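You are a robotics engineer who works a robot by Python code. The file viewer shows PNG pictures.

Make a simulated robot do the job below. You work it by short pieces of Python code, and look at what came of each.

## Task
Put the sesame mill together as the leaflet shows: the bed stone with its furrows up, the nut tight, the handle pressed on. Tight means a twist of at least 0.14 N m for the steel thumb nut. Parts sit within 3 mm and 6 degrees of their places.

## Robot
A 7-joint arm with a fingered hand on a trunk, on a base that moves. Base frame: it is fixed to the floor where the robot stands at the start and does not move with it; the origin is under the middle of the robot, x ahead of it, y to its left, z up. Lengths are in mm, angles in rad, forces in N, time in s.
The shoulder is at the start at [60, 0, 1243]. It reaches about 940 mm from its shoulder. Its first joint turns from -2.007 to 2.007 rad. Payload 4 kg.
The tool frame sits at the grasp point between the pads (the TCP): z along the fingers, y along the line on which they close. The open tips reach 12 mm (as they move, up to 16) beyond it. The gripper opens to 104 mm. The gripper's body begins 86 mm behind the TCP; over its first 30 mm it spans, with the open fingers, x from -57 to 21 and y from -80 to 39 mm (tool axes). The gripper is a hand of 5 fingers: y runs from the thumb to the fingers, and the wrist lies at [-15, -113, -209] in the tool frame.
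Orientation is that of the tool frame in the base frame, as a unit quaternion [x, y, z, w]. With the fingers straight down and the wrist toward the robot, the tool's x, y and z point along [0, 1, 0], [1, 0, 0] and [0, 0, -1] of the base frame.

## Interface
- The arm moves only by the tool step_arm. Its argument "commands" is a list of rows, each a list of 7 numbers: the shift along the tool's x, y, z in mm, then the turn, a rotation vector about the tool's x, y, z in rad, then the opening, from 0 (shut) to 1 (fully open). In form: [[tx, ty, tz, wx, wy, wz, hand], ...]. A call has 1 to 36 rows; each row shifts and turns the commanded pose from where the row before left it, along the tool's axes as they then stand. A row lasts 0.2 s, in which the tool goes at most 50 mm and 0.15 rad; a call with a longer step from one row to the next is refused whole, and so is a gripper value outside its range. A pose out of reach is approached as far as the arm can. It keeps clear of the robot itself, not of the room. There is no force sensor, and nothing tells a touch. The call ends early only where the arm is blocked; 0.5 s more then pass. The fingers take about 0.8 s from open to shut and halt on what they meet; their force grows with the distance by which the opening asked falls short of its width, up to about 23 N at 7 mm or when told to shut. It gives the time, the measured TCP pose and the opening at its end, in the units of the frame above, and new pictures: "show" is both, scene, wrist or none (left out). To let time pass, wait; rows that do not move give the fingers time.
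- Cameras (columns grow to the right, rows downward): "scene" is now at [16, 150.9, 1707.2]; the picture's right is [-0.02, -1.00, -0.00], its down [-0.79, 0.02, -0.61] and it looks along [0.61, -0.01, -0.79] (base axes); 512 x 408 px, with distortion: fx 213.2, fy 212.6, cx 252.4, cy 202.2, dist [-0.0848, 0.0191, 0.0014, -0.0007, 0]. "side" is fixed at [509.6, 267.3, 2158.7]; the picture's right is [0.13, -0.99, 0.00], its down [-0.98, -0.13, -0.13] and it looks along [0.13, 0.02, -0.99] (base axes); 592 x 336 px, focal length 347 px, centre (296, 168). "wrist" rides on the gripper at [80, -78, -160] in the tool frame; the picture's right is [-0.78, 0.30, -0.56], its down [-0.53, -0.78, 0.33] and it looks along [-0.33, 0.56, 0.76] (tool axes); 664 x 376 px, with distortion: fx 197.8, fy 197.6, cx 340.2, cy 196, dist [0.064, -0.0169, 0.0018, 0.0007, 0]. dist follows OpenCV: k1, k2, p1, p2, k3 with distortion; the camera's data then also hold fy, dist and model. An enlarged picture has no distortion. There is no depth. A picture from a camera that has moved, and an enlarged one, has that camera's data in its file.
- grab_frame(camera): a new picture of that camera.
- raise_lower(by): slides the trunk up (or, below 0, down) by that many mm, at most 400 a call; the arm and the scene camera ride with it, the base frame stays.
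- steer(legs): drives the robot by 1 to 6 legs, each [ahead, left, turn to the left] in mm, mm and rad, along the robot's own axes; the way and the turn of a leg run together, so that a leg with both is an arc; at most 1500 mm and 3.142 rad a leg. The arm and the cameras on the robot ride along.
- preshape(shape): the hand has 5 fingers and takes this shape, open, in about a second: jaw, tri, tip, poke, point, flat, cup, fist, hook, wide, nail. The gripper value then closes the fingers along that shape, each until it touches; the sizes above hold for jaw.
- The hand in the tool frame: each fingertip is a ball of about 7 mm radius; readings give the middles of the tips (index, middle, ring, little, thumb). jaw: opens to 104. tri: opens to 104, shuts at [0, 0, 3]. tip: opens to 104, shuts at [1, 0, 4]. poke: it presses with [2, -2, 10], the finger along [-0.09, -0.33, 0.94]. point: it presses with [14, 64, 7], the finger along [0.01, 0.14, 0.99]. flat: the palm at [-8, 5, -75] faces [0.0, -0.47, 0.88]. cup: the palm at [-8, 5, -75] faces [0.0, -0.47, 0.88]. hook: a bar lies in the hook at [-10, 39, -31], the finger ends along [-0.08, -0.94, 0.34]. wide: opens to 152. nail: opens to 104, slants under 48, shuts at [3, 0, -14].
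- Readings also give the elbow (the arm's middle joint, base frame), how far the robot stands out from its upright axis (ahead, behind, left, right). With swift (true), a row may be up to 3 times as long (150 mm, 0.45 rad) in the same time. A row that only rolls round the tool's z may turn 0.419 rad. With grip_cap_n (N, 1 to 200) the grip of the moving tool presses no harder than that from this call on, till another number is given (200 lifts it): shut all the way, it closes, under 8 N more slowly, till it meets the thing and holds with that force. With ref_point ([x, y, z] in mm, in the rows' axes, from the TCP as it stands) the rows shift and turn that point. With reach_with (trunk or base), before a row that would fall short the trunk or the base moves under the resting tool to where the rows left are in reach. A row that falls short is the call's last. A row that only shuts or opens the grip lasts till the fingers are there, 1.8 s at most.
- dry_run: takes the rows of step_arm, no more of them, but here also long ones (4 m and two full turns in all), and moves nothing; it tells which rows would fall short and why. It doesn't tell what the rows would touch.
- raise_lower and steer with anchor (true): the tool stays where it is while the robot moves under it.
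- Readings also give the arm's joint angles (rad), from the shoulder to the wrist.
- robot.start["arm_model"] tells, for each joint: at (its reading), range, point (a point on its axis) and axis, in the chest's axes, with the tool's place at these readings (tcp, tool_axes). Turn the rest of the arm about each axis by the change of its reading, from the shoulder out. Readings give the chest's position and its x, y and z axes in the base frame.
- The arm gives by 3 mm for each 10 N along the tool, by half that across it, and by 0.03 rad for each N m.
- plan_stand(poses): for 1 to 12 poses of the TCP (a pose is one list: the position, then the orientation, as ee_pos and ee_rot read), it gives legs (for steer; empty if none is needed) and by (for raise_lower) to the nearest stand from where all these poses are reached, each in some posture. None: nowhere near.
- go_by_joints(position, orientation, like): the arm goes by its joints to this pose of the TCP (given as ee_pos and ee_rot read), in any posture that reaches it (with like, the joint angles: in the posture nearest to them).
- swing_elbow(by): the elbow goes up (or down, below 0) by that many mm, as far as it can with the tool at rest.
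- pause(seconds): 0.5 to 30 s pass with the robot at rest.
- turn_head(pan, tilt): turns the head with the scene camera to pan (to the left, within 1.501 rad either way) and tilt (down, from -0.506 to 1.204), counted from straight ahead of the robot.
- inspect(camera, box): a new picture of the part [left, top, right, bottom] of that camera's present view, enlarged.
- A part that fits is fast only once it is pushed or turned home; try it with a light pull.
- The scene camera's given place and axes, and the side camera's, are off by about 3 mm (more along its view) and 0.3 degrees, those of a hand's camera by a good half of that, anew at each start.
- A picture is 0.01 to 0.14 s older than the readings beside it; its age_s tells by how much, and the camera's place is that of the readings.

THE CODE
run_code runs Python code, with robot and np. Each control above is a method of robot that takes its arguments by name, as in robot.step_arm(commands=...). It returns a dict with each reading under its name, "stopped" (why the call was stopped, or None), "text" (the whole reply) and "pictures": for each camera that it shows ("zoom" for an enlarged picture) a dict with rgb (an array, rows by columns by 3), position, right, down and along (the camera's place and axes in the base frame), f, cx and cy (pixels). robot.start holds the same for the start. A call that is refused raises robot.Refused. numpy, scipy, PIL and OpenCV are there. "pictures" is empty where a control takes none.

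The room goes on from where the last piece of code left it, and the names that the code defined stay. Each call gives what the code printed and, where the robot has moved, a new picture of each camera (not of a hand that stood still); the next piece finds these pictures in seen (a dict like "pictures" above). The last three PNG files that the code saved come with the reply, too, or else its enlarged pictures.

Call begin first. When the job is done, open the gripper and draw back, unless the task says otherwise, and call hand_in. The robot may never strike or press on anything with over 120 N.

Request:
begin()

```text
The code runs in /workdir/runs/start0.
t: 0.0
ee_pos: [371.7, -273.8, 1183.0]
ee_rot: [0.707, 0.707, 0.0, 0.0]
width: 103.5
shape: jaw
fingertips: [[5.4, 58.5, 3.2], [-11.3, 58.8, 3.8], [-27.9, 58.1, 0.2], [-42.9, 56.8, -18.6], [0.1, -59.3, 2.5]]
joint angles: [1.237, 0.18, 0.295, 1.991, 0.744, 0.721, -1.466]
elbow: [79.9, -60.2, 1586.1]
trunk travel left (down, up): [-823.0, 167.0]
robot x, y, heading: [-0.0, -0.0, 0.001]
stands out: [448.0, 276.0, 276.0, 339.0]
chest position: [0.1, -0.2, 1243.0]
chest axes: [[1.0, 0.0, -0.0006], [0.0, 1.0, 0.0002], [0.0006, -0.0002, 1.0]]
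head pan, tilt: [-0.023, 0.908]
at 0 s; pictures: scene, wrist, side
```

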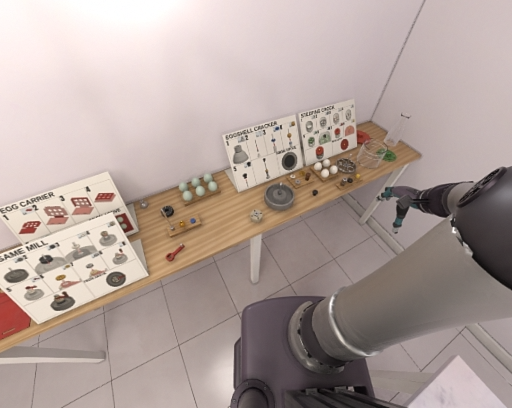

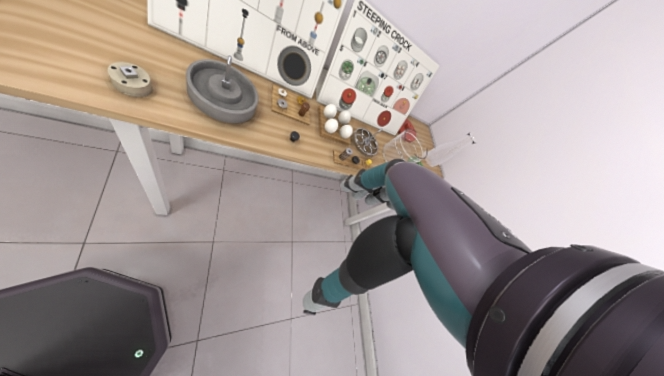

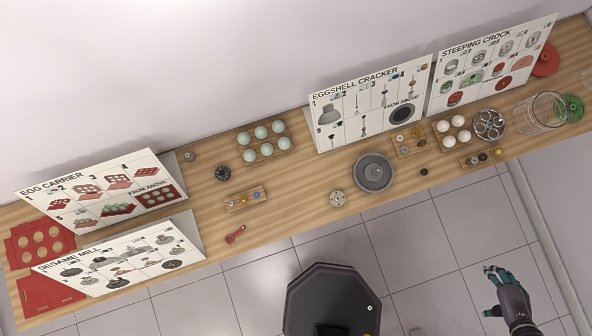

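```python
import numpy as np, cv2
from PIL import Image
print(robot.start.keys())
print(robot.start['arm_model'])
for k,v in robot.start['pictures'].items():
    print(k,{a:b for a,b in v.items() if a!='rgb'})
r=robot.inspect(camera='scene',box=[0,200,160,330]); print(r['text'])
Image.fromarray(r['pictures']['zoom']['rgb']).save('a.png')
r=robot.inspect(camera='side',box=[300,110,460,220])
Image.fromarray(r['pictures']['zoom']['rgb']).save('b.png')
r=robot.inspect(camera='side',box=[160,110,320,260])
Image.fromarray(r['pictures']['zoom']['rgb']).save('c.png')
print({a:b for a,b in r['pictures']['zoom'].items() if a!='rgb'}, r['pictures']['zoom']['rgb'].shape)
```

```text
dict_keys(['stopped', 'text', 't', 'ee_pos', 'ee_rot', 'width', 'shape', 'fingertips', 'joint angles', 'elbow', 'trunk travel left (down, up)', 'robot x, y, heading', 'stands out', 'chest position', 'chest axes', 'head pan, tilt', 'pictures', 'arm_model'])
{'at': [1.23761, 0.17994, 0.29426, 1.99142, 0.74299, 0.72117, -1.46555], 'range': [[-1.95477, 1.95477], [-0.31416, 2.70526], [-2.56563, 2.56563], [0.03491, 2.6529], [-2.86234, 2.86234], [-2.00713, 2.00713], [-3.00197, 3.00197]], 'point': [[59.3, 0.2, -99.9], [59.3, 0.2, 0.1], [65.4, -17.5, 103.5], [79.6, -59.0, 344.5], [136.4, -132.5, 282.1], [257.3, -288.8, 149.3], [299.4, -288.8, 93.4]], 'axis': [[0.0006, -0.0002, -1.0], [0.945, 0.327, 0.0005], [0.058, -0.169, 0.9839], [0.8111, 0.5826, 0.0523], [0.5076, -0.6567, -0.5577], [0.7939, 0.105, 0.5989], [0.6023, -0.0002, -0.7983]], 'slides': [False, False, False, False, False, False, False], 'tcp': [370.8, -273.8, -59.8], 'tool_axes': [[0.0001, 1.0, -0.0002], [1.0, -0.0001, 0.0006], [0.0006, -0.0002, -1.0]]}
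scene {'position': array([  16. ,  150.9, 1707.2]), 'right': array([-2.190e-02, -9.998e-01, -2.000e-04]), 'down': array([-0.7884,  0.0174, -0.6149]), 'along': array([ 0.6147, -0.0133, -0.7886]), 'f': 213.2, 'cx': 252.4, 'cy': 202.2, 'fy': 212.6, 'dist': array([-0.0848,  0.0191,  0.0014, -0.0007,  0.    ]), 'model': 'radial', 'age_s': 0.11}
wrist {'position': array([ 296.2, -195.6, 1343.9]), 'right': array([ 0.2949, -0.7762,  0.5573]), 'down': array([-0.7777, -0.5338, -0.3321]), 'along': array([ 0.5553, -0.3354, -0.761 ]), 'f': 197.8, 'cx': 340.2, 'cy': 196.0, 'fy': 197.6, 'dist': array([ 0.064 , -0.0169,  0.0018,  0.0007,  0.    ]), 'model': 'radial', 'age_s': 0.129}
side {'position': array([ 509.6,  267.3, 2158.7]), 'right': array([ 0.1263, -0.992 ,  0.    ]), 'down': array([-0.9834, -0.1252, -0.131 ]), 'along': array([ 0.13  ,  0.0165, -0.9914]), 'f': 347.4, 'cx': 296.0, 'cy': 168.0, 'age_s': 0.103}
2.79 times; it has an f, cx and cy of its own
{'position': array([ 509.6,  267.3, 2158.7]), 'right': array([ 0.1263, -0.992 ,  0.    ]), 'down': array([-0.9834, -0.1252, -0.131 ]), 'along': array([ 0.13  ,  0.0165, -0.9914]), 'f': 778.2, 'cx': 421.4, 'cy': 129.9, 'age_s': 0.103} (336, 592, 3)
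at 0 s; pictures: a.png, b.png, c.png
```

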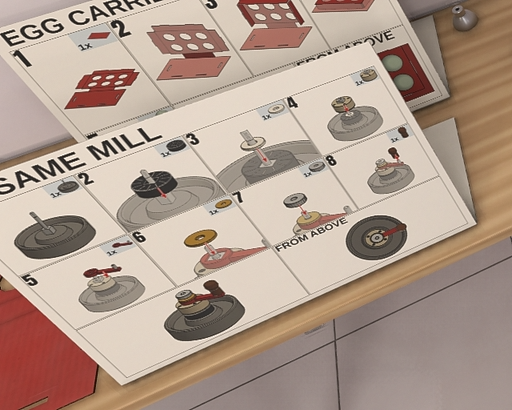

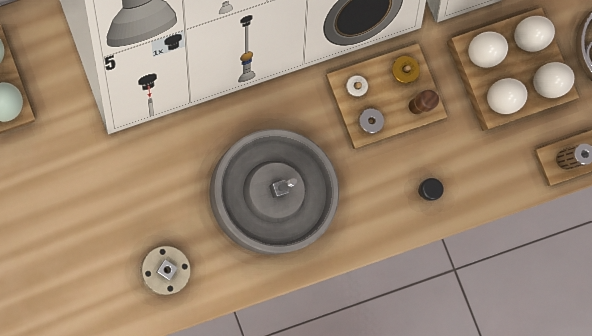

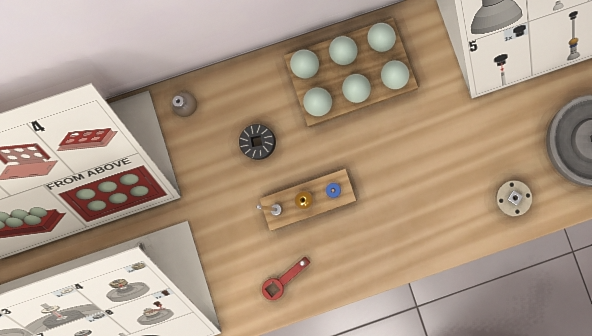

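```python
def zoom(cam,box,name=None,scale=1):
    r=robot.inspect(camera=cam,box=[int(b) for b in box])
    p=r['pictures']['zoom']
    if name:
        im=Image.fromarray(p['rgb'])
        if scale!=1: im=im.resize((int(im.width*scale),int(im.height*scale)),Image.LANCZOS)
        im.save(name)
    return p
r=robot.turn_head(pan=0.75,tilt=0.8)
print(r['text'])
```

```text
t: 1.5
ee_pos: [371.4, -274.0, 1182.6]
ee_rot: [0.707, 0.707, -0.001, 0.0]
width: 103.5
shape: jaw
fingertips: [[5.4, 58.5, 3.2], [-11.3, 58.8, 3.8], [-27.9, 58.1, 0.2], [-42.9, 56.8, -18.6], [0.1, -59.3, 2.5]]
joint angles: [1.237, 0.182, 0.293, 1.991, 0.744, 0.721, -1.466]
elbow: [82.9, -59.4, 1585.0]
trunk travel left (down, up): [-823.0, 167.0]
robot x, y, heading: [-0.0, -0.0, 0.001]
stands out: [448.0, 276.0, 284.0, 339.0]
chest position: [0.1, -0.2, 1243.0]
chest axes: [[1.0, 0.0, -0.0006], [0.0, 1.0, 0.0001], [0.0006, -0.0001, 1.0]]
head pan, tilt: [0.749, 0.799]
at 2 s; pictures: scene, wrist, side
```

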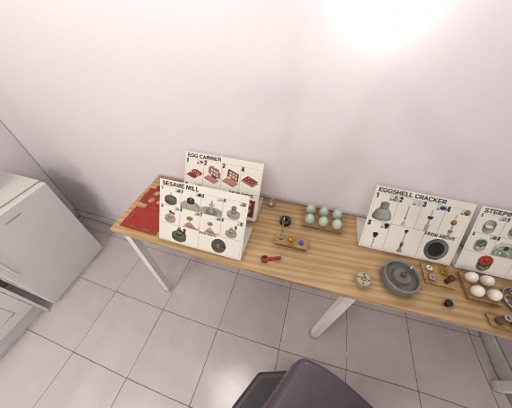

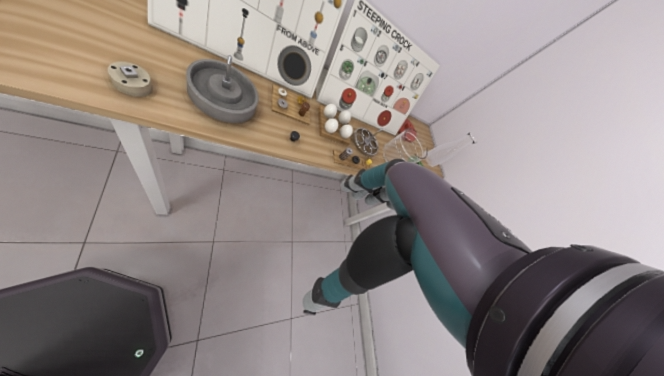

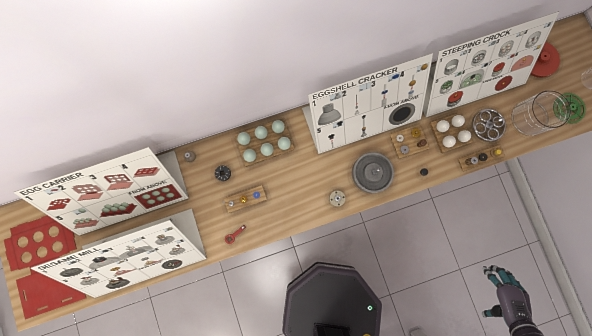

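```python
p=zoom('scene',[155,175,255,262],'a.png',2)
p=zoom('scene',[158,180,215,226],'b.png',2)
p=zoom('scene',[198,186,255,232],'c.png',2)
print(p['f'])
```

```text
1881.0
at 2 s; pictures: a.png, b.png, c.png
```

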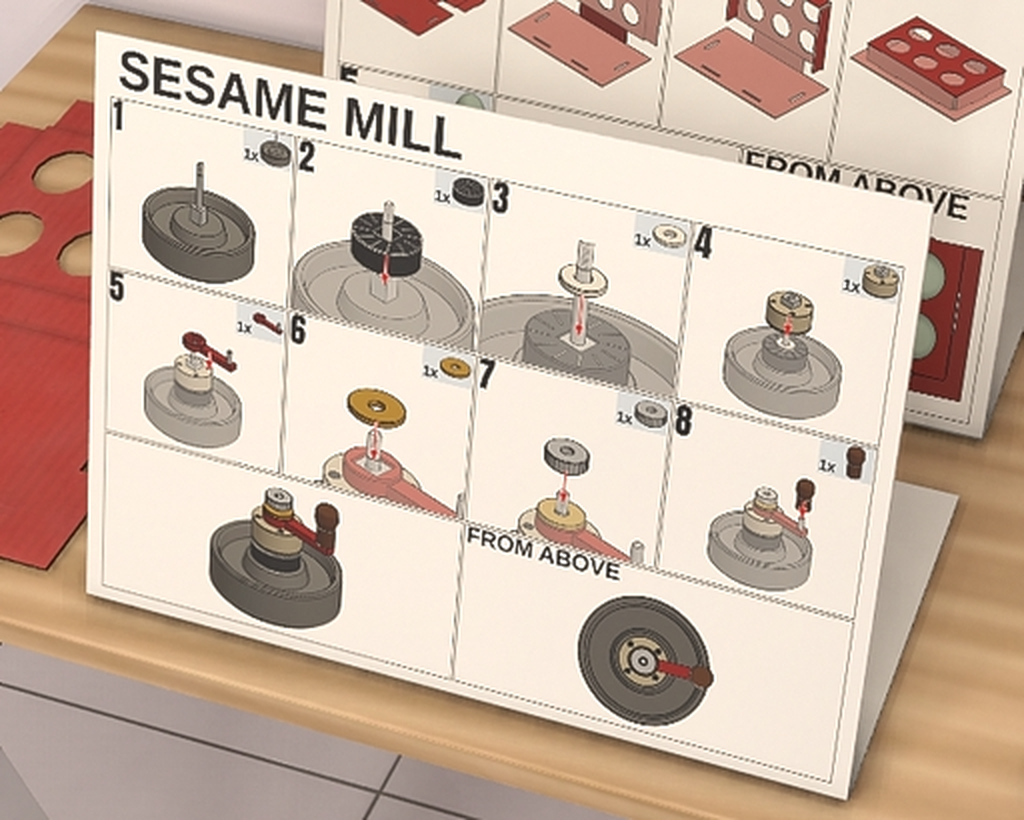

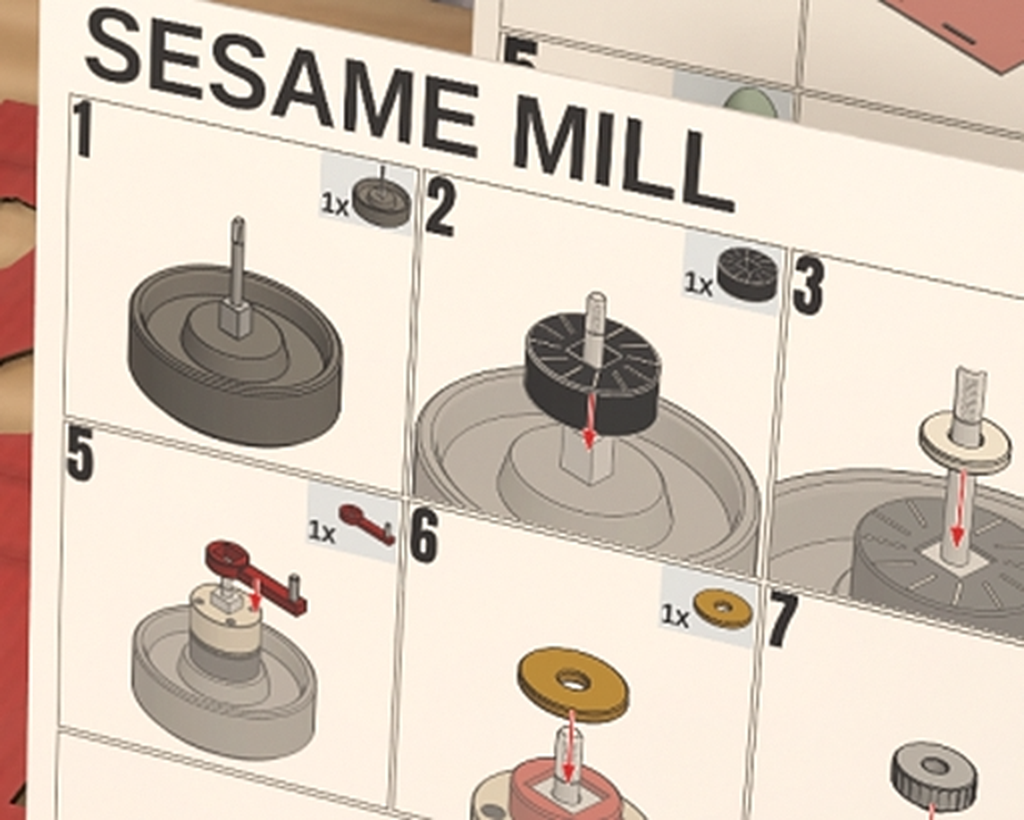

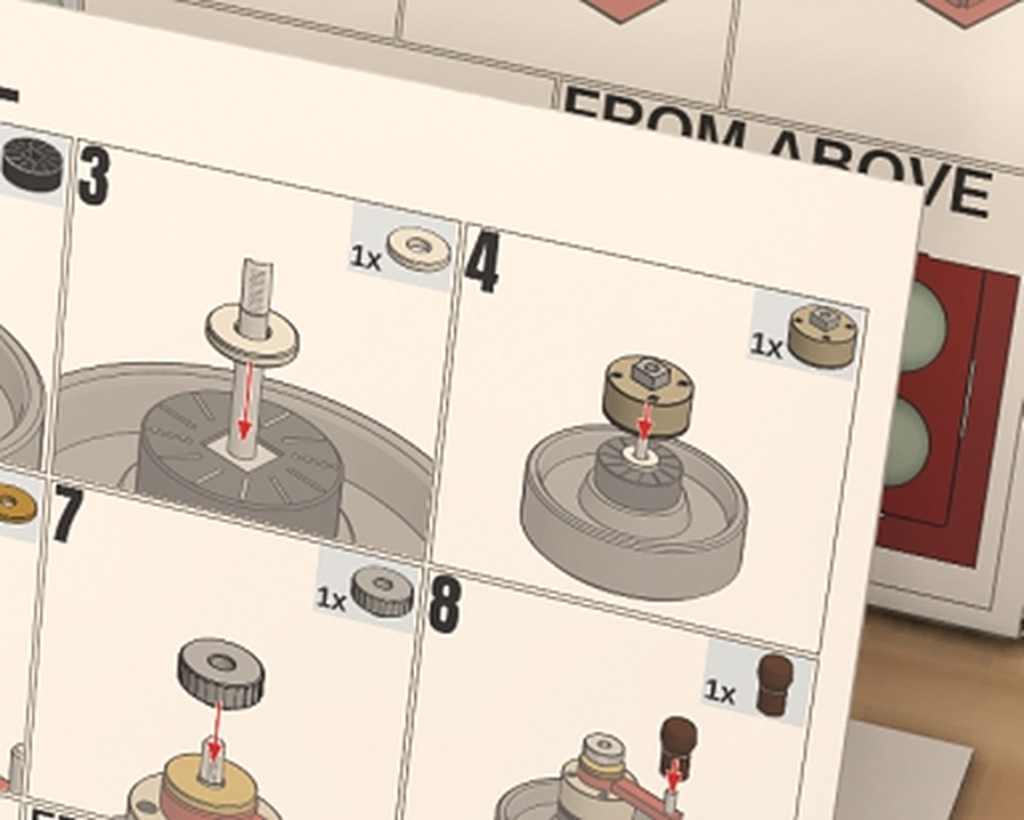

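```python
p=zoom('scene',[160,210,235,260],'a.png',2)
p=zoom('side',[345,120,440,200],'b.png',2)
p=zoom('side',[205,155,280,250],'c.png',2)
```

```text
at 2 s; pictures: a.png, b.png, c.png
```

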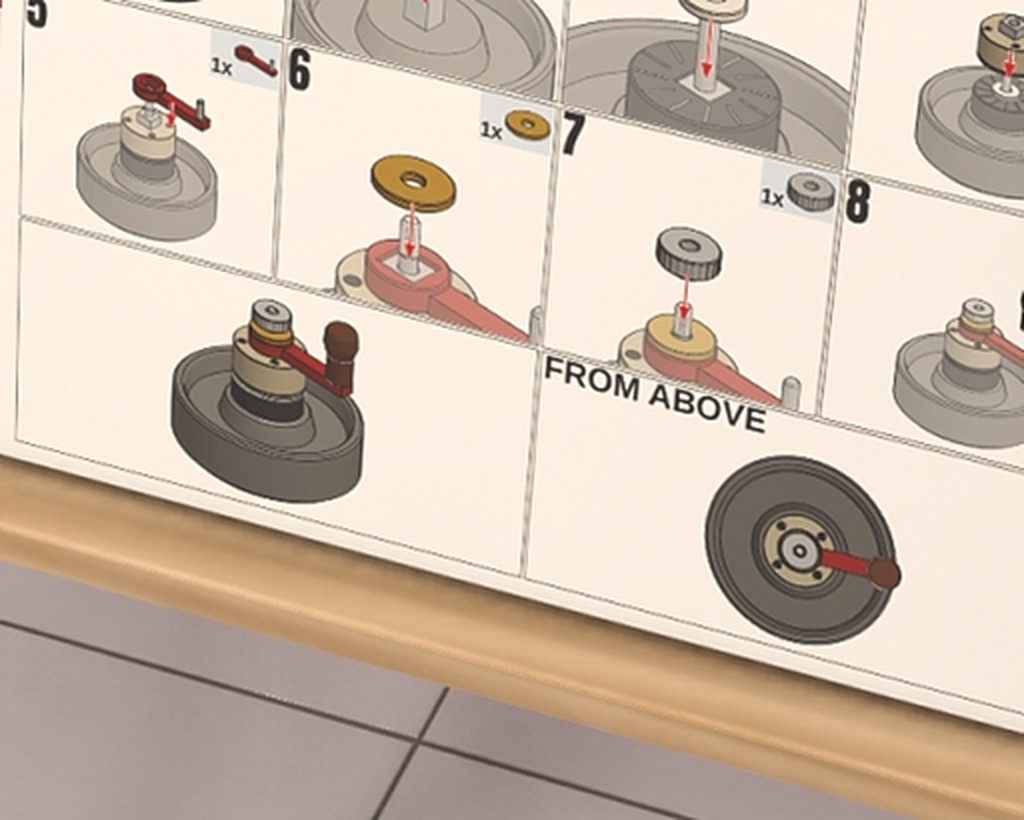

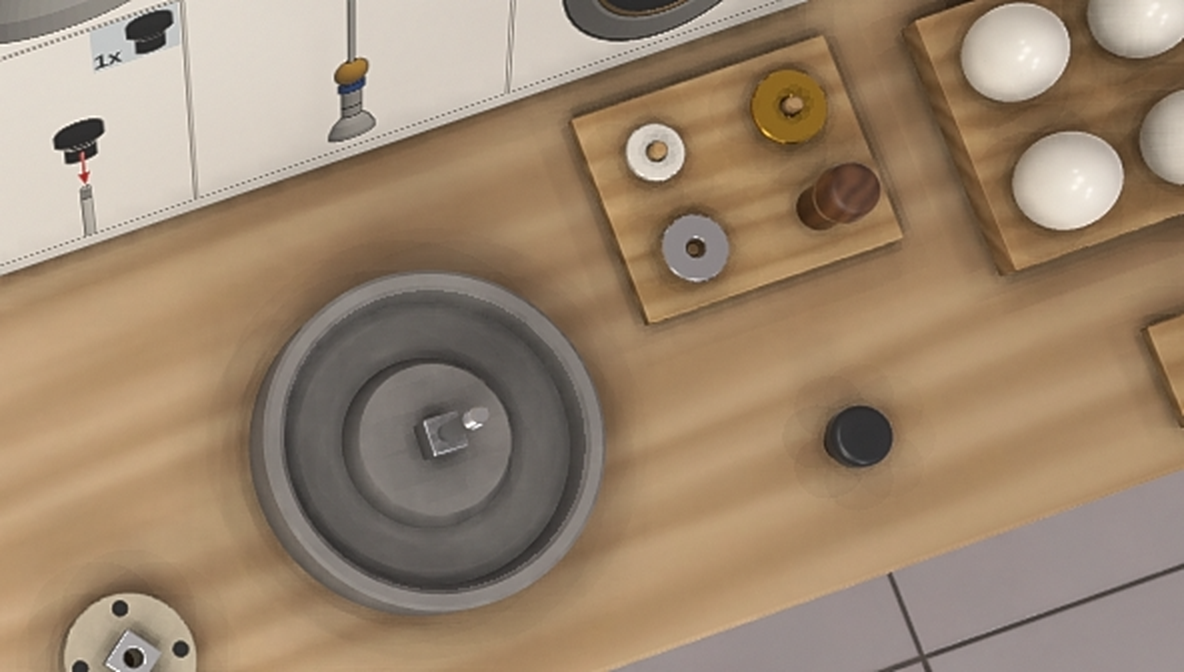

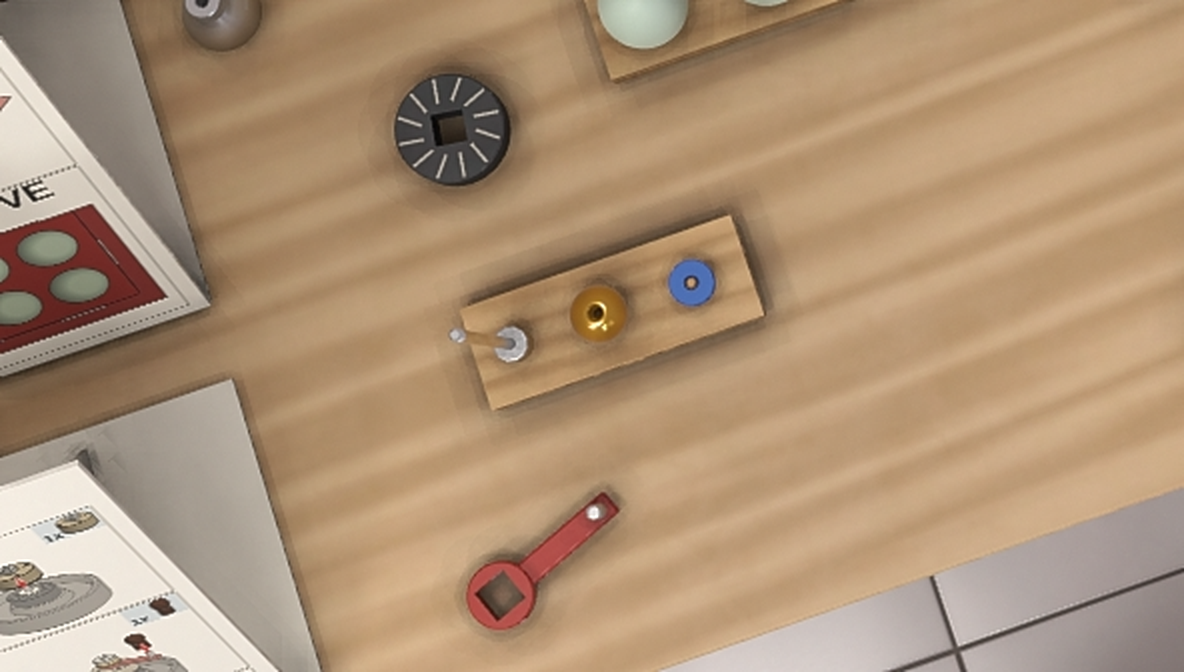

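```python
from scipy.spatial.transform import Rotation as Rot
def ray(p,u,v):
    fx=p['f']; fy=p.get('fy',fx)
    if 'dist' in p and p['dist'] is not None and np.any(p['dist']):
        K=np.array([[fx,0,p['cx']],[0,fy,p['cy']],[0,0,1.]])
        xy=cv2.undistortPointsIter(np.array([[[u,v]]],float),K,np.array(p['dist'],float),None,None,(3,100,1e-9))[0,0]
    else: xy=np.array([(u-p['cx'])/fx,(v-p['cy'])/fy])
    d=np.array(p['along'])+xy[0]*np.array(p['right'])+xy[1]*np.array(p['down'])
    return np.array(p['position'],float),d/np.linalg.norm(d)
def atz(p,u,v,z):
    o,d=ray(p,u,v); return o+d*(z-o[2])/d[2]
def proj(p,X):
    X=np.atleast_2d(X)-np.array(p['position'])
    c=np.stack([X@p['right'],X@p['down'],X@p['along']],1)
    fx=p['f']; fy=p.get('fy',fx)
    K=np.array([[fx,0,p['cx']],[0,fy,p['cy']],[0,0,1.]])
    d=np.array(p['dist'],float) if 'dist' in p else np.zeros(5)
    uv=cv2.projectPoints(c.reshape(-1,1,3).astype(float),np.zeros(3),np.zeros(3),K,d)[0].reshape(-1,2)
    return uv if len(uv)>1 else uv[0]
def tri(*obs):
    A=np.zeros((3,3)); b=np.zeros(3); rs=[]
    for p,u,v in obs:
        o,d=ray(p,u,v); M=np.eye(3)-np.outer(d,d); A+=M; b+=M@o; rs.append((o,M))
    X=np.linalg.solve(A,b)
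    return X,[round(float(np.linalg.norm(M@(X-o))),2) for o,M in rs]
np.set_printoptions(precision=2,suppress=True,linewidth=150)
S1=zoom('side',[345,120,440,200]); S2=zoom('side',[205,155,280,250])
H1=zoom('scene',[345,245,465,315],'a.png',2)
H2=zoom('scene',[250,205,320,275],'b.png',2)
S3=zoom('side',[310,160,400,215],'c.png',2)
```

```text
at 2 s; pictures: a.png, b.png, c.png
```

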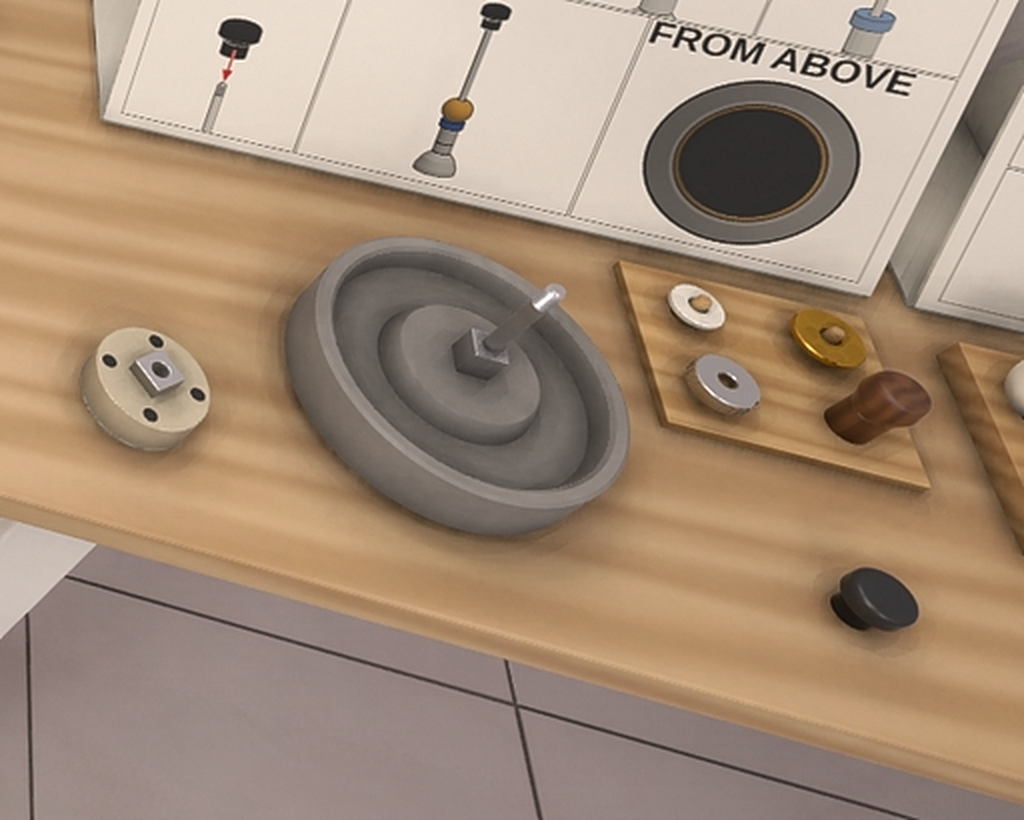

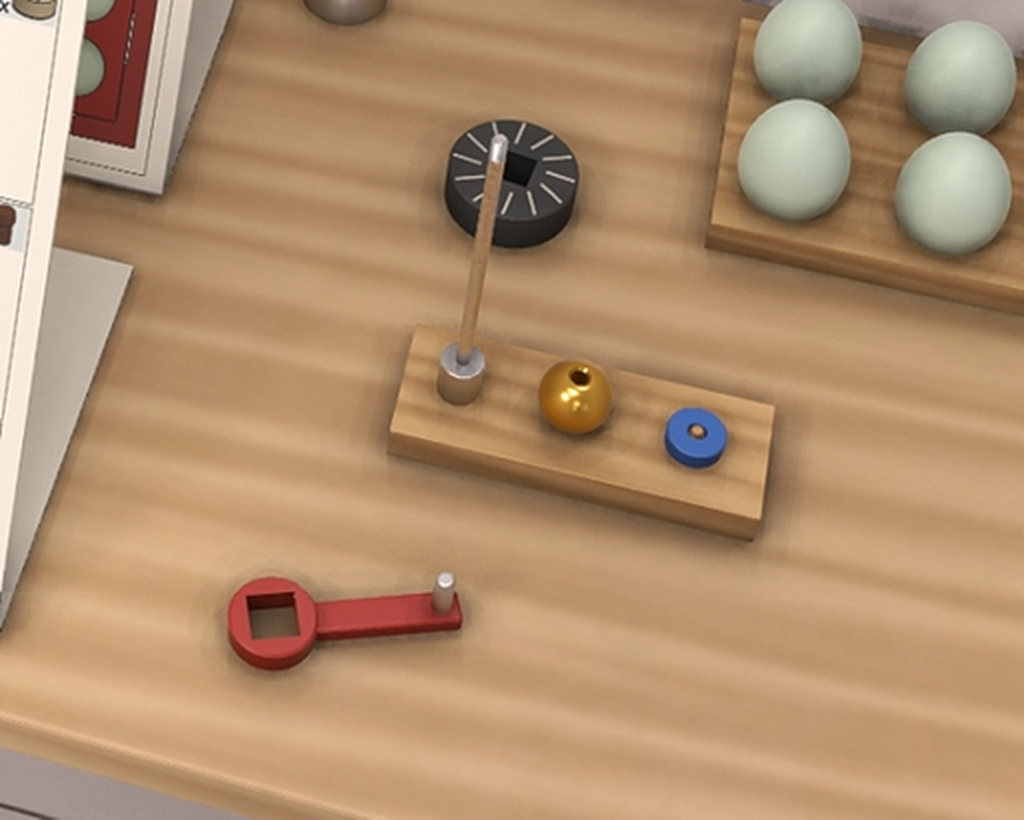

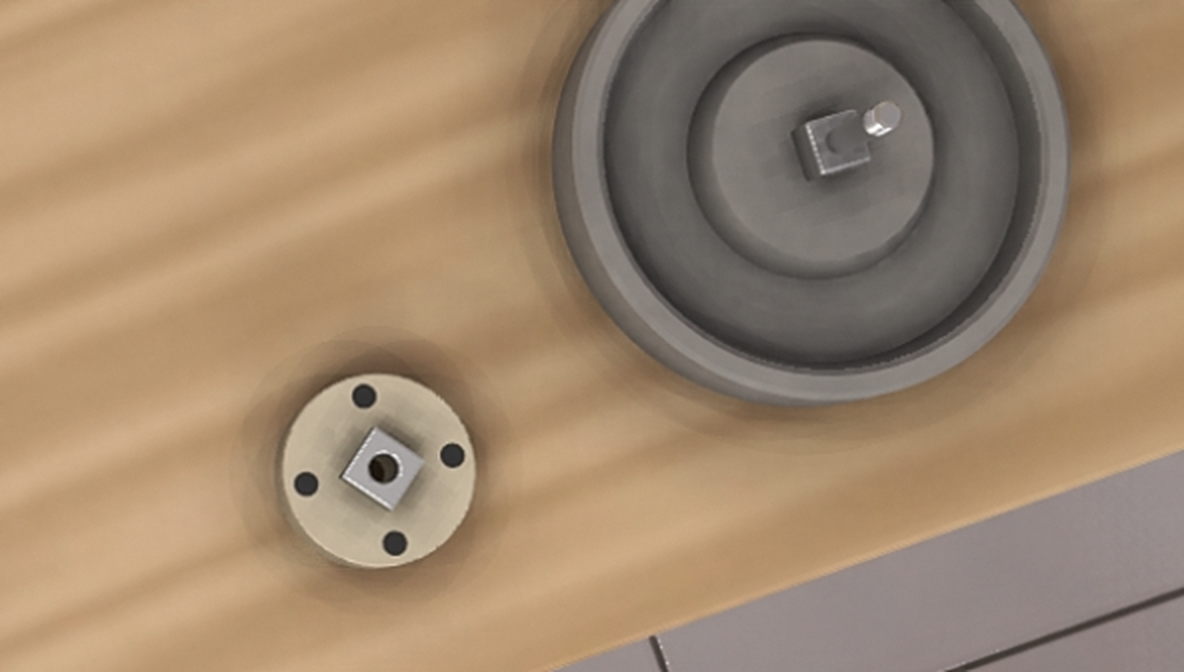

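```python
def T2(*obs): return tri(*[(p,(u+.5)/2-.5,(v+.5)/2-.5) for p,u,v in obs])
print('spindle top',T2((S1,477,416),(H1,556,292),(S3,884,117)))
print('spindle foot',T2((S1,445,433),(H1,490,346),(S3,838,142)))
print('runner hole',T2((H1,160,370),(S3,383,467)))
for a,b in [((157,342),(364,396)),((197,395),(452,455)),((150,415),(394,543)),((109,360),(306,483))]:
    print('dot',T2((H1,*a),(S3,*b)))
print('white',T2((S1,657,150),(H1,702,302)))
print('brass',T2((S1,792,104),(H1,836,334)))
print('nut',T2((S1,696,247),(H1,728,380)))
print('handle top',T2((S1,851,191),(H1,900,394)))
for a,b in [((572,121),(617,262)),((648,322),(665,421)),((903,236),(929,484))]:
    print('board',T2((S1,*a),(H1,*b)))
print('bed',T2((S2,450,128),(H2,513,168)))
print('crank hole',T2((S2,500,595),(H2,273,615)))
print('crank pin',T2((S2,594,512),(H2,446,579)))
print('rod top',T2((S2,456,335),(H2,500,140)))
print('blue',T2((S2,691,283),(H2,697,430)))
print('leaflet foot corner',T2((S2,232,380),(H2,133,266)),T2((S2,209,305),(H2,162,194)))
```

```text
spindle top (array([695.04,   3.99, 978.29]), [1.12, 1.87, 0.75])
spindle foot (array([695.57,   3.49, 917.25]), [0.98, 1.38, 0.43])
runner hole (array([585.38, 121.8 , 888.18]), [1.22, 1.22])
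dot (array([606.42, 128.63, 879.04]), [1.39, 1.39])
dot (array([592.15, 100.55, 878.43]), [1.16, 1.16])
dot (array([563.74, 114.88, 879.1 ]), [1.31, 1.31])
dot (array([578.23, 143.38, 879.35]), [1.06, 1.06])
white (array([841.28, -87.36, 875.63]), [1.01, 1.01])
brass (array([ 869.89, -145.82,  875.9 ]), [1.18, 1.18])
nut (array([ 799.51, -108.42,  875.16]), [0.79, 0.79])
handle top (array([ 827.02, -166.04,  901.54]), [0.79, 0.79])
board (array([854.65, -52.26, 857.13]), [0.44, 0.44])
board (array([766.49, -95.05, 857.35]), [0.78, 0.78])
board (array([ 819.42, -204.13,  861.67]), [0.25, 0.25])
bed (array([625.21, 558.26, 870.82]), [0.74, 0.74])
crank hole (array([388.57, 496.56, 860.88]), [1.48, 1.48])
crank pin (array([437.64, 451.95, 878.25]), [1.39, 1.39])
rod top (array([ 517.17,  505.31, 1026.85]), [0.92, 0.92])
blue (array([560.2 , 419.21, 878.18]), [1.26, 1.26])
leaflet foot corner (array([480.15, 655.65, 851.94]), [1.26, 1.26]) (array([517.74, 673.3 , 853.56]), [1.73, 1.73])
at 2 s; pictures: none, as the robot has not moved
```

```python
side=robot.grab_frame(camera='side')['pictures']['side']
sc=robot.grab_frame(camera='scene')['pictures']['scene']
e1=atz(S2,660/2,671/2,850); e2=atz(S1,1183/2,470/2,850)
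print(e1,e2); d=e1-e2; d/=np.linalg.norm(d); TH=np.arctan2(-d[0],d[1]); print('heading',TH)
N_=np.array([np.cos(TH),np.sin(TH),0]); T_=np.array([-np.sin(TH),np.cos(TH),0]); Z_=np.array([0,0,1.])
def nt(X): return np.array([X@N_,X@T_,X[2]])
def W(n,t,z): return n*N_+t*T_+z*Z_
print('edge',nt(e1))
s0=robot.start['pictures']['scene']
print('leg foot',nt(atz(s0,255,281,0)),nt(atz(sc,316,335,0)))
print('leaflet feet',nt(atz(side,319,153,850)),nt(atz(side,422,120,850)))
print('leaflet top L',nt(tri((side,309,93),(sc,377,185))[0]),nt(tri((side,434,54),(sc,476,203))[0]))
print('sesame top R',nt(tri((side,169,218),(sc,249,199))[0]),'foot',nt(atz(side,206,259,850)))
print('carrier top R',nt(tri((side,149,148),(sc,265,165))[0]))
print('wall/back edge',nt(atz(side,240,124,850)))
for nme,X in dict(mill=[695,4,917],runner=[585.4,121.8,888],white=[841.3,-87.4,875],brass=[869.9,-145.8,876],nut=[799.5,-108.4,875],handle=[827,-166,901],bed=[625.2,558.3,871],crank=[388.6,496.6,861],rod=[517.2,505.3,1027]).items(): print(nme,nt(np.array(X)))
r=robot.turn_head(pan=-0.7,tilt=0.9)
zoom('scene',[190,100,350,230],'a.png',2)
```

```text
[358.98 411.07 850.  ] [ 730.9 -341.8  850. ]
heading 0.45883884723622403
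edge [503.91 209.56 850.  ]
leg foot [ 546.58 -137.6     0.  ] [ 548.18 -151.88    0.  ]
leaflet feet [ 764.78 -144.48  850.  ] [ 756.88 -564.67  850.  ]
leaflet top L [ 917.77 -146.35 1109.18] [ 906.35 -552.82 1125.11]
sesame top R [ 689.73  381.81 1088.77] foot [527.91 379.88 850.  ]
carrier top R [ 910.96  371.15 1111.56]
wall/back edge [971.49 106.11 850.  ]
mill [ 624.89 -304.23  917.  ]
runner [ 578.8  -150.08  888.  ]
white [ 715.57 -450.98  875.  ]
brass [ 715.35 -516.    876.  ]
nut [ 668.79 -451.29  875.  ]
handle [ 667.94 -515.11  901.  ]
bed [807.81 223.65 871.  ]
crank [568.35 273.12 861.  ]
rod [ 687.51  223.96 1027.  ]
at 3 s; pictures: scene, wrist, side, a.png
```

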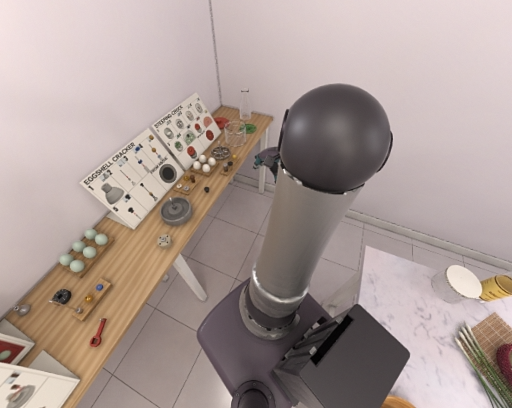

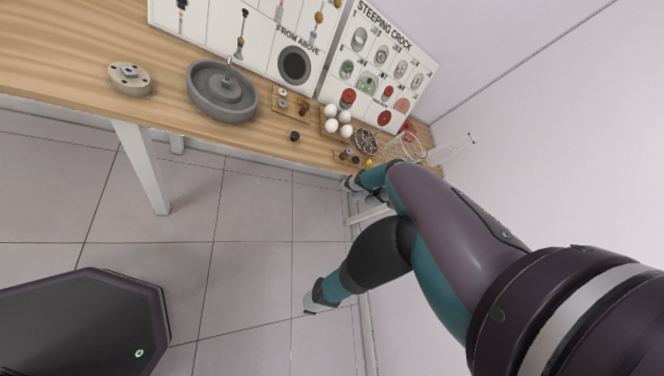

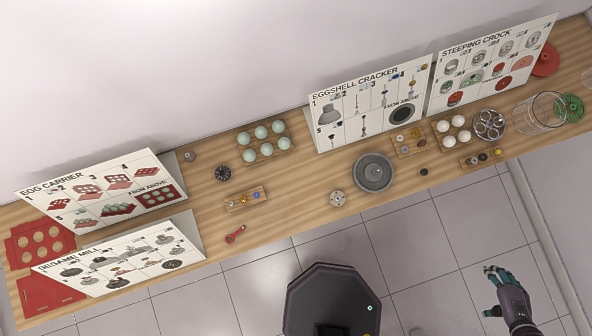

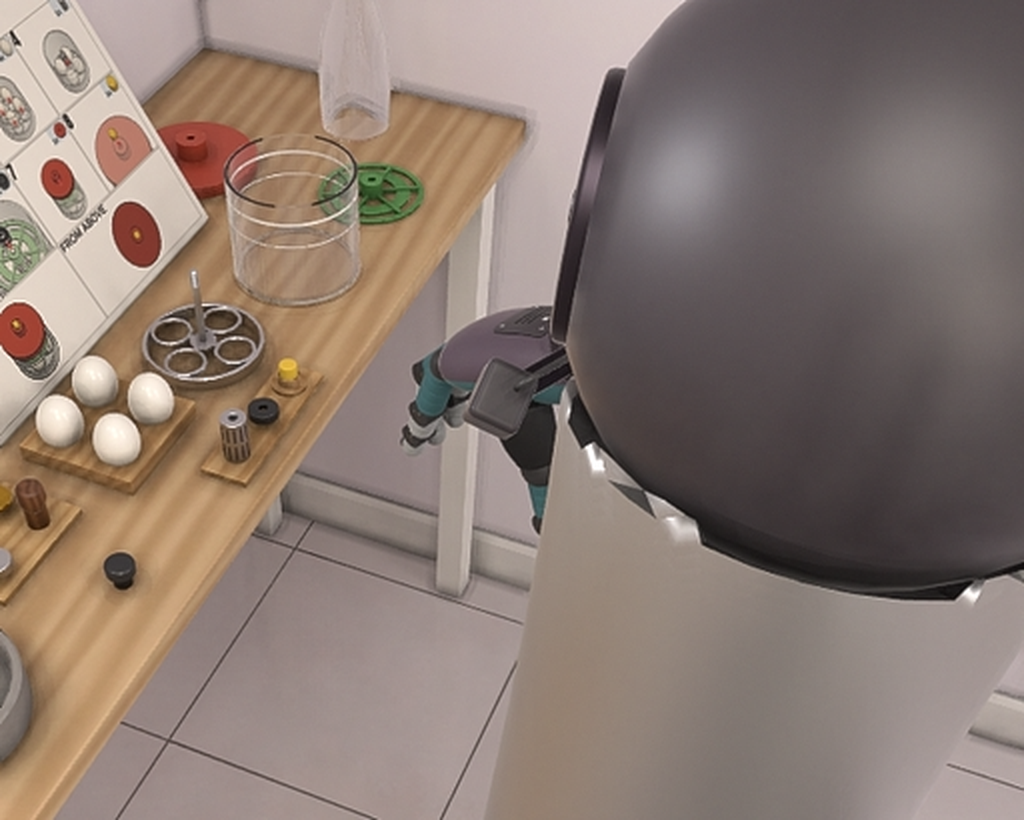

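```python
sc2=seen['scene']
for uv in [(365,247),(358,305),(511,300)]:
    print(uv,[ (z,nt(atz(sc2,*uv,z))) for z in (800,900,1000)])
print('start view corner',[nt(atz(s0,457,356,z)) for z in (800,900,1000)])
X,e=tri((sc2,365,247),(s0,457,356)); print(nt(X),e)
r=robot.turn_head(pan=-1.45,tilt=1.0); Image.fromarray(r['pictures']['scene']['rgb']).resize((1024,816)).save('a.png'); sc3=r['pictures']['scene']
r=robot.turn_head(pan=1.45,tilt=1.0); Image.fromarray(r['pictures']['scene']['rgb']).resize((1024,816)).save('b.png')
print(sc3['position'],sc2['position'],s0['position'])
```

```text
(365, 247) [(800, array([-267.57, -530.25,  800.  ])), (900, array([-233.15, -461.5 ,  900.  ])), (1000, array([-198.72, -392.74, 1000.  ]))]
(358, 305) [(800, array([-270.68, -249.93,  800.  ])), (900, array([-235.92, -212.06,  900.  ])), (1000, array([-201.15, -174.19, 1000.  ]))]
(511, 300) [(800, array([-896.08, -522.34,  800.  ])), (900, array([-792.42, -454.46,  900.  ])), (1000, array([-688.75, -386.58, 1000.  ]))]
start view corner [array([-271.49, -533.78,  800.  ]), array([-232.62, -460.81,  900.  ]), array([-193.74, -387.84, 1000.  ])]
[-237.86 -470.77  886.43] [0.07, 0.07]
[ -50.8   83.3 1700.6] [  -1.3  104.  1707.7] [  16.   150.9 1707.2]
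at 8 s; pictures: scene, wrist, side, a.png, b.png
```

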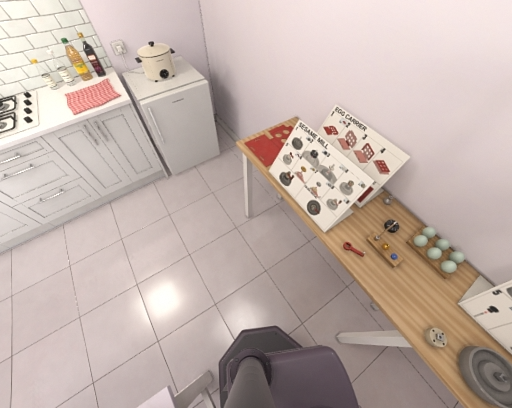

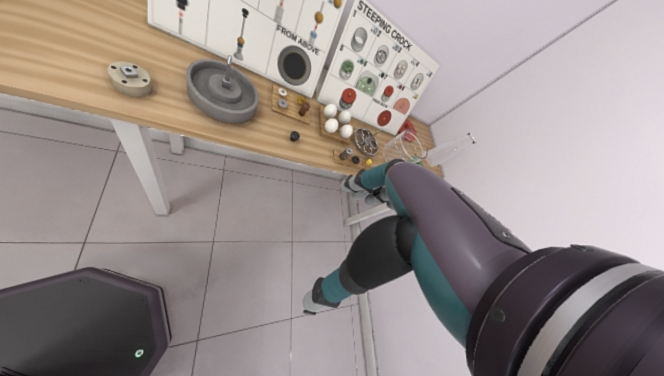

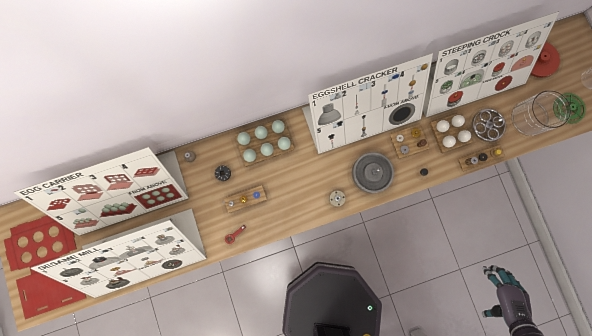

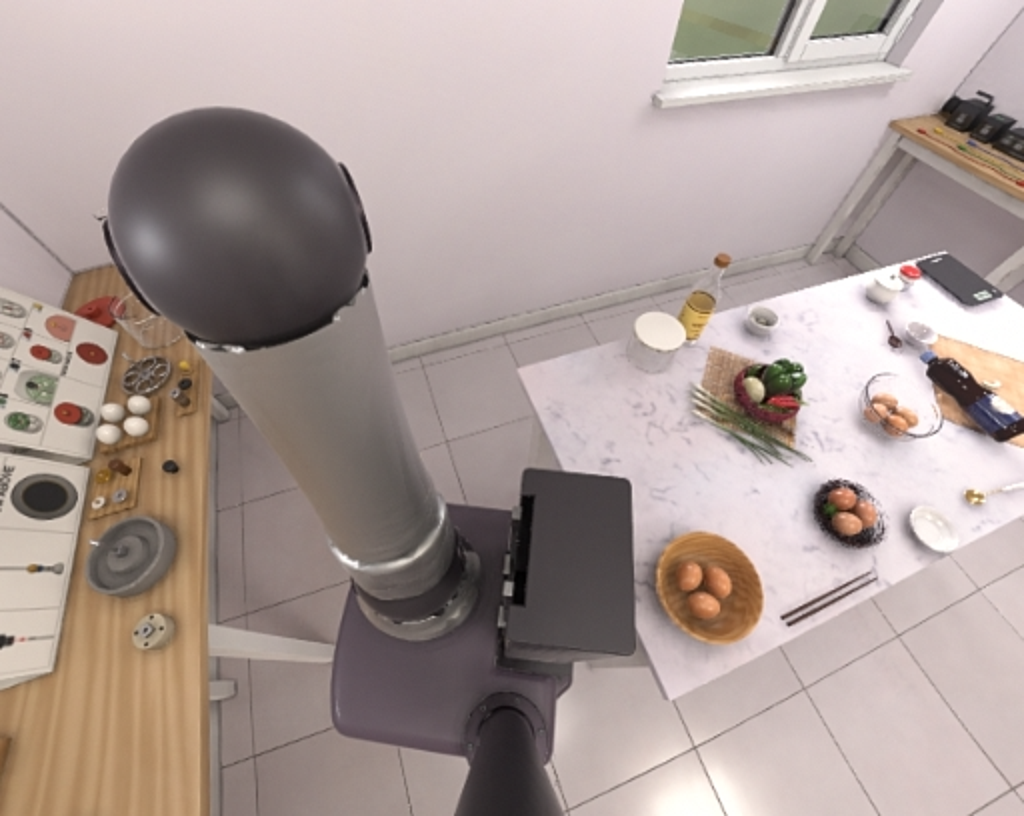

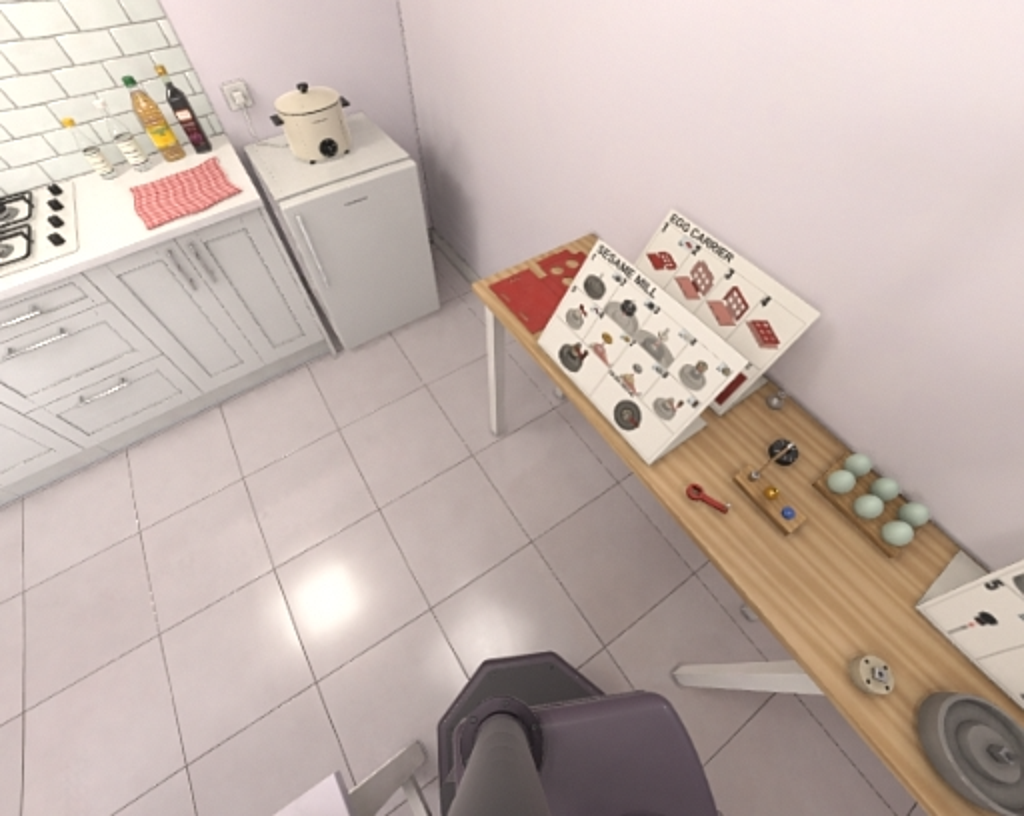

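```python
AM=robot.start['arm_model']
q0=np.array(AM['at']); PT=np.array(AM['point'],float); AX=np.array(AM['axis'],float); AX/=np.linalg.norm(AX,axis=1)[:,None]; RG=np.array(AM['range'])
def fk(q):
    R=np.eye(3); t=np.zeros(3); pts=[]
    for i in range(7):
        pts.append(R@PT[i]+t)
        Ri=Rot.from_rotvec(AX[i]*(q[i]-q0[i])).as_matrix()
        t=R@(PT[i]-Ri@PT[i])+t; R=R@Ri
    return R@np.array(AM['tcp'])+t, R@np.array(AM['tool_axes']).T, np.array(pts)
from scipy.optimize import least_squares
def ik(P,R,qi,w=0.02):
    def f(q):
        p,r,_=fk(q)
        return np.r_[(p-P),200*Rot.from_matrix(r@R.T).as_rotvec(),w*50*(q-qi)]
    s=least_squares(f,np.clip(qi,RG[:,0]+1e-3,RG[:,1]-1e-3),bounds=(RG[:,0],RG[:,1]))
    return s.x,np.linalg.norm(f(s.x)[:6])
def Rdown(psi,th=None):
    a=(TH if th is None else th)+np.radians(psi)
    y=np.array([np.cos(a),np.sin(a),0]); z=np.array([0,0,-1.]); return np.stack([np.cross(y,z),y,z],1)
for (dx,dy,dz) in [(480,0,-290),(480,-150,-290),(480,-150,-150)]:
    qi=q0.copy(); print(dx,dy,dz)
    for psi in range(-30,181,30):
        qi,e=ik(np.array([dx,dy,dz]),Rdown(psi,0),qi); print(psi,qi,round(e,1),fk(qi)[2][3])
```

```text
480 0 -290
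-30 [ 0.3   0.81  0.48  2.17  1.02 -0.74 -0.63] 0.0 [302.33 -74.1  240.79]
0 [ 0.56  0.83  0.55  2.2   0.47 -0.51 -0.79] 0.0 [ 279.33 -136.23  235.67]
30 [ 0.82  0.93  0.7   2.1   0.08 -0.15 -1.07] 0.0 [ 250.11 -204.02  210.82]
60 [ 0.93  1.05  0.81  1.93 -0.11  0.3  -1.4 ] 0.0 [ 241.16 -241.81  175.81]
90 [ 0.88  1.14  0.86  1.72 -0.24  0.73 -1.7 ] 0.0 [ 262.55 -245.08  145.18]
120 [ 0.76  1.21  0.88  1.53 -0.36  1.11 -2.  ] 0.0 [ 298.14 -224.67  122.18]
150 [ 0.61  1.25  0.88  1.4  -0.51  1.39 -2.31] 0.0 [ 331.41 -191.13  109.01]
180 [ 0.49  1.26  0.88  1.38 -0.69  1.55 -2.63] 0.0 [ 353.37 -156.32  107.51]
480 -150 -290
-30 [ 0.79  0.84  0.52  2.12  0.72 -0.56 -0.8 ] 0.0 [ 242.84 -184.59  233.94]
0 [ 1.05  0.91  0.64  2.07  0.3  -0.25 -1.05] 0.0 [ 196.06 -239.34  215.6 ]
30 [ 1.19  1.01  0.74  1.91  0.06  0.18 -1.37] 0.0 [ 170.16 -274.6   186.44]
60 [ 1.17  1.11  0.79  1.7  -0.09  0.63 -1.66] 0.0 [ 181.49 -287.94  156.85]
90 [ 1.06  1.19  0.81  1.49 -0.23  1.03 -1.95] 0.0 [ 216.9  -283.81  130.56]
120 [ 0.93  1.25  0.82  1.32 -0.38  1.34 -2.26] 0.0 [ 258.7  -264.82  111.99]
150 [ 0.8   1.27  0.81  1.25 -0.57  1.54 -2.58] 0.0 [ 292.84 -238.32  105.38]
180 [ 0.7   1.24  0.8   1.3  -0.79  1.61 -2.91] 0.0 [ 312.46 -213.91  112.27]
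480 -150 -150
-30 [ 0.8   0.37  0.54  2.14  1.65 -0.29 -1.59] 0.0 [148.1  -92.08 325.86]
0 [ 0.7   0.37  0.23  2.08  1.06  0.24 -1.49] 0.0 [156.59 -81.33 326.31]
30 [ 0.8   0.47  0.25  1.92  0.85  0.63 -1.78] 0.0 [ 171.13 -113.97  311.52]
60 [ 0.8   0.6   0.27  1.71  0.61  0.98 -2.  ] 0.0 [ 197.69 -141.98  288.46]
90 [ 0.75  0.73  0.3   1.5   0.38  1.29 -2.23] 0.0 [ 229.94 -157.78  261.72]
120 [ 0.66  0.82  0.33  1.34  0.15  1.53 -2.5 ] 0.0 [ 261.17 -157.34  238.74]
150 [ 0.57  0.86  0.37  1.27 -0.11  1.68 -2.83] 0.0 [ 283.04 -143.79  227.53]
180 [ 0.7   0.95  0.78  1.31 -0.59  1.79 -3.  ] 0.0 [ 278.08 -182.46  203.28]
at 8 s; pictures: none, as the robot has not moved
```

```python
LAST=[robot.start]
def st(r):
    LAST[0]=r; return r
def pose(r=None):
    r=r or LAST[0]
    return np.array(r['ee_pos'],float),Rot.from_quat(r['ee_rot']).as_matrix()
def yaw_of(R): return (np.degrees(np.arctan2(R[1,1],R[0,1])-TH)+180)%360-180
def rep(r=None):
    r=r or LAST[0]; P,R=pose(r)
    print('t',r['t'],'tcp',nt(P),'yaw %.1f'%yaw_of(R),'zaxis(mrad)',(nt(R[:,2])[:2]*1000).round(0),'w',r['width'],'stopped',r['stopped'])
def drive(n,t,turn=None):
    x,y,h=LAST[0]['robot x, y, heading']
    d=W(n,t,0)[:2]-[x,y]; c,s=np.cos(h),np.sin(h)
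    legs=[[c*d[0]+s*d[1],-s*d[0]+c*d[1],0]]
    if turn is not None: legs.append([0,0,turn-h])
    r=st(robot.steer(legs=[[float(a) for a in l] for l in legs]))
    x,y,h=r['robot x, y, heading']; print('robot at',nt(np.array([x,y,0])),h-TH,r['stopped'])
    return r
st(robot.turn_head(pan=-0.3,tilt=0.95))
drive(135,0,TH)
drive(140,-220)
print(LAST[0]['text']); print(LAST[0]['ee_rot'])
```

```text
robot at [134.34   1.     0.  ] -0.005838847236224021 None
robot at [ 143.09 -228.74    0.  ] -0.005838847236224021 None
t: 14.9
ee_pos: [682.2, -222.2, 1183.6]
ee_rot: [0.53, 0.848, 0.0, -0.001]
width: 103.7
shape: jaw
fingertips: [[5.4, 58.5, 3.2], [-11.3, 58.8, 3.8], [-27.9, 58.1, 0.2], [-42.9, 56.8, -18.6], [0.1, -59.3, 2.5]]
joint angles: [1.237, 0.182, 0.293, 1.99, 0.742, 0.721, -1.464]
elbow: [328.1, -156.0, 1591.1]
trunk travel left (down, up): [-823.0, 167.0]
robot x, y, heading: [229.6, -141.7, 0.453]
stands out: [448.0, 276.0, 276.0, 340.0]
chest position: [227.4, -140.5, 1244.5]
chest axes: [[0.8985, 0.439, -0.0006], [-0.439, 0.8985, 0.0005], [0.0007, -0.0002, 1.0]]
head pan, tilt: [-0.302, 0.948]
[0.53, 0.848, 0.0, -0.001]
at 15 s; pictures: scene, wrist, side
```

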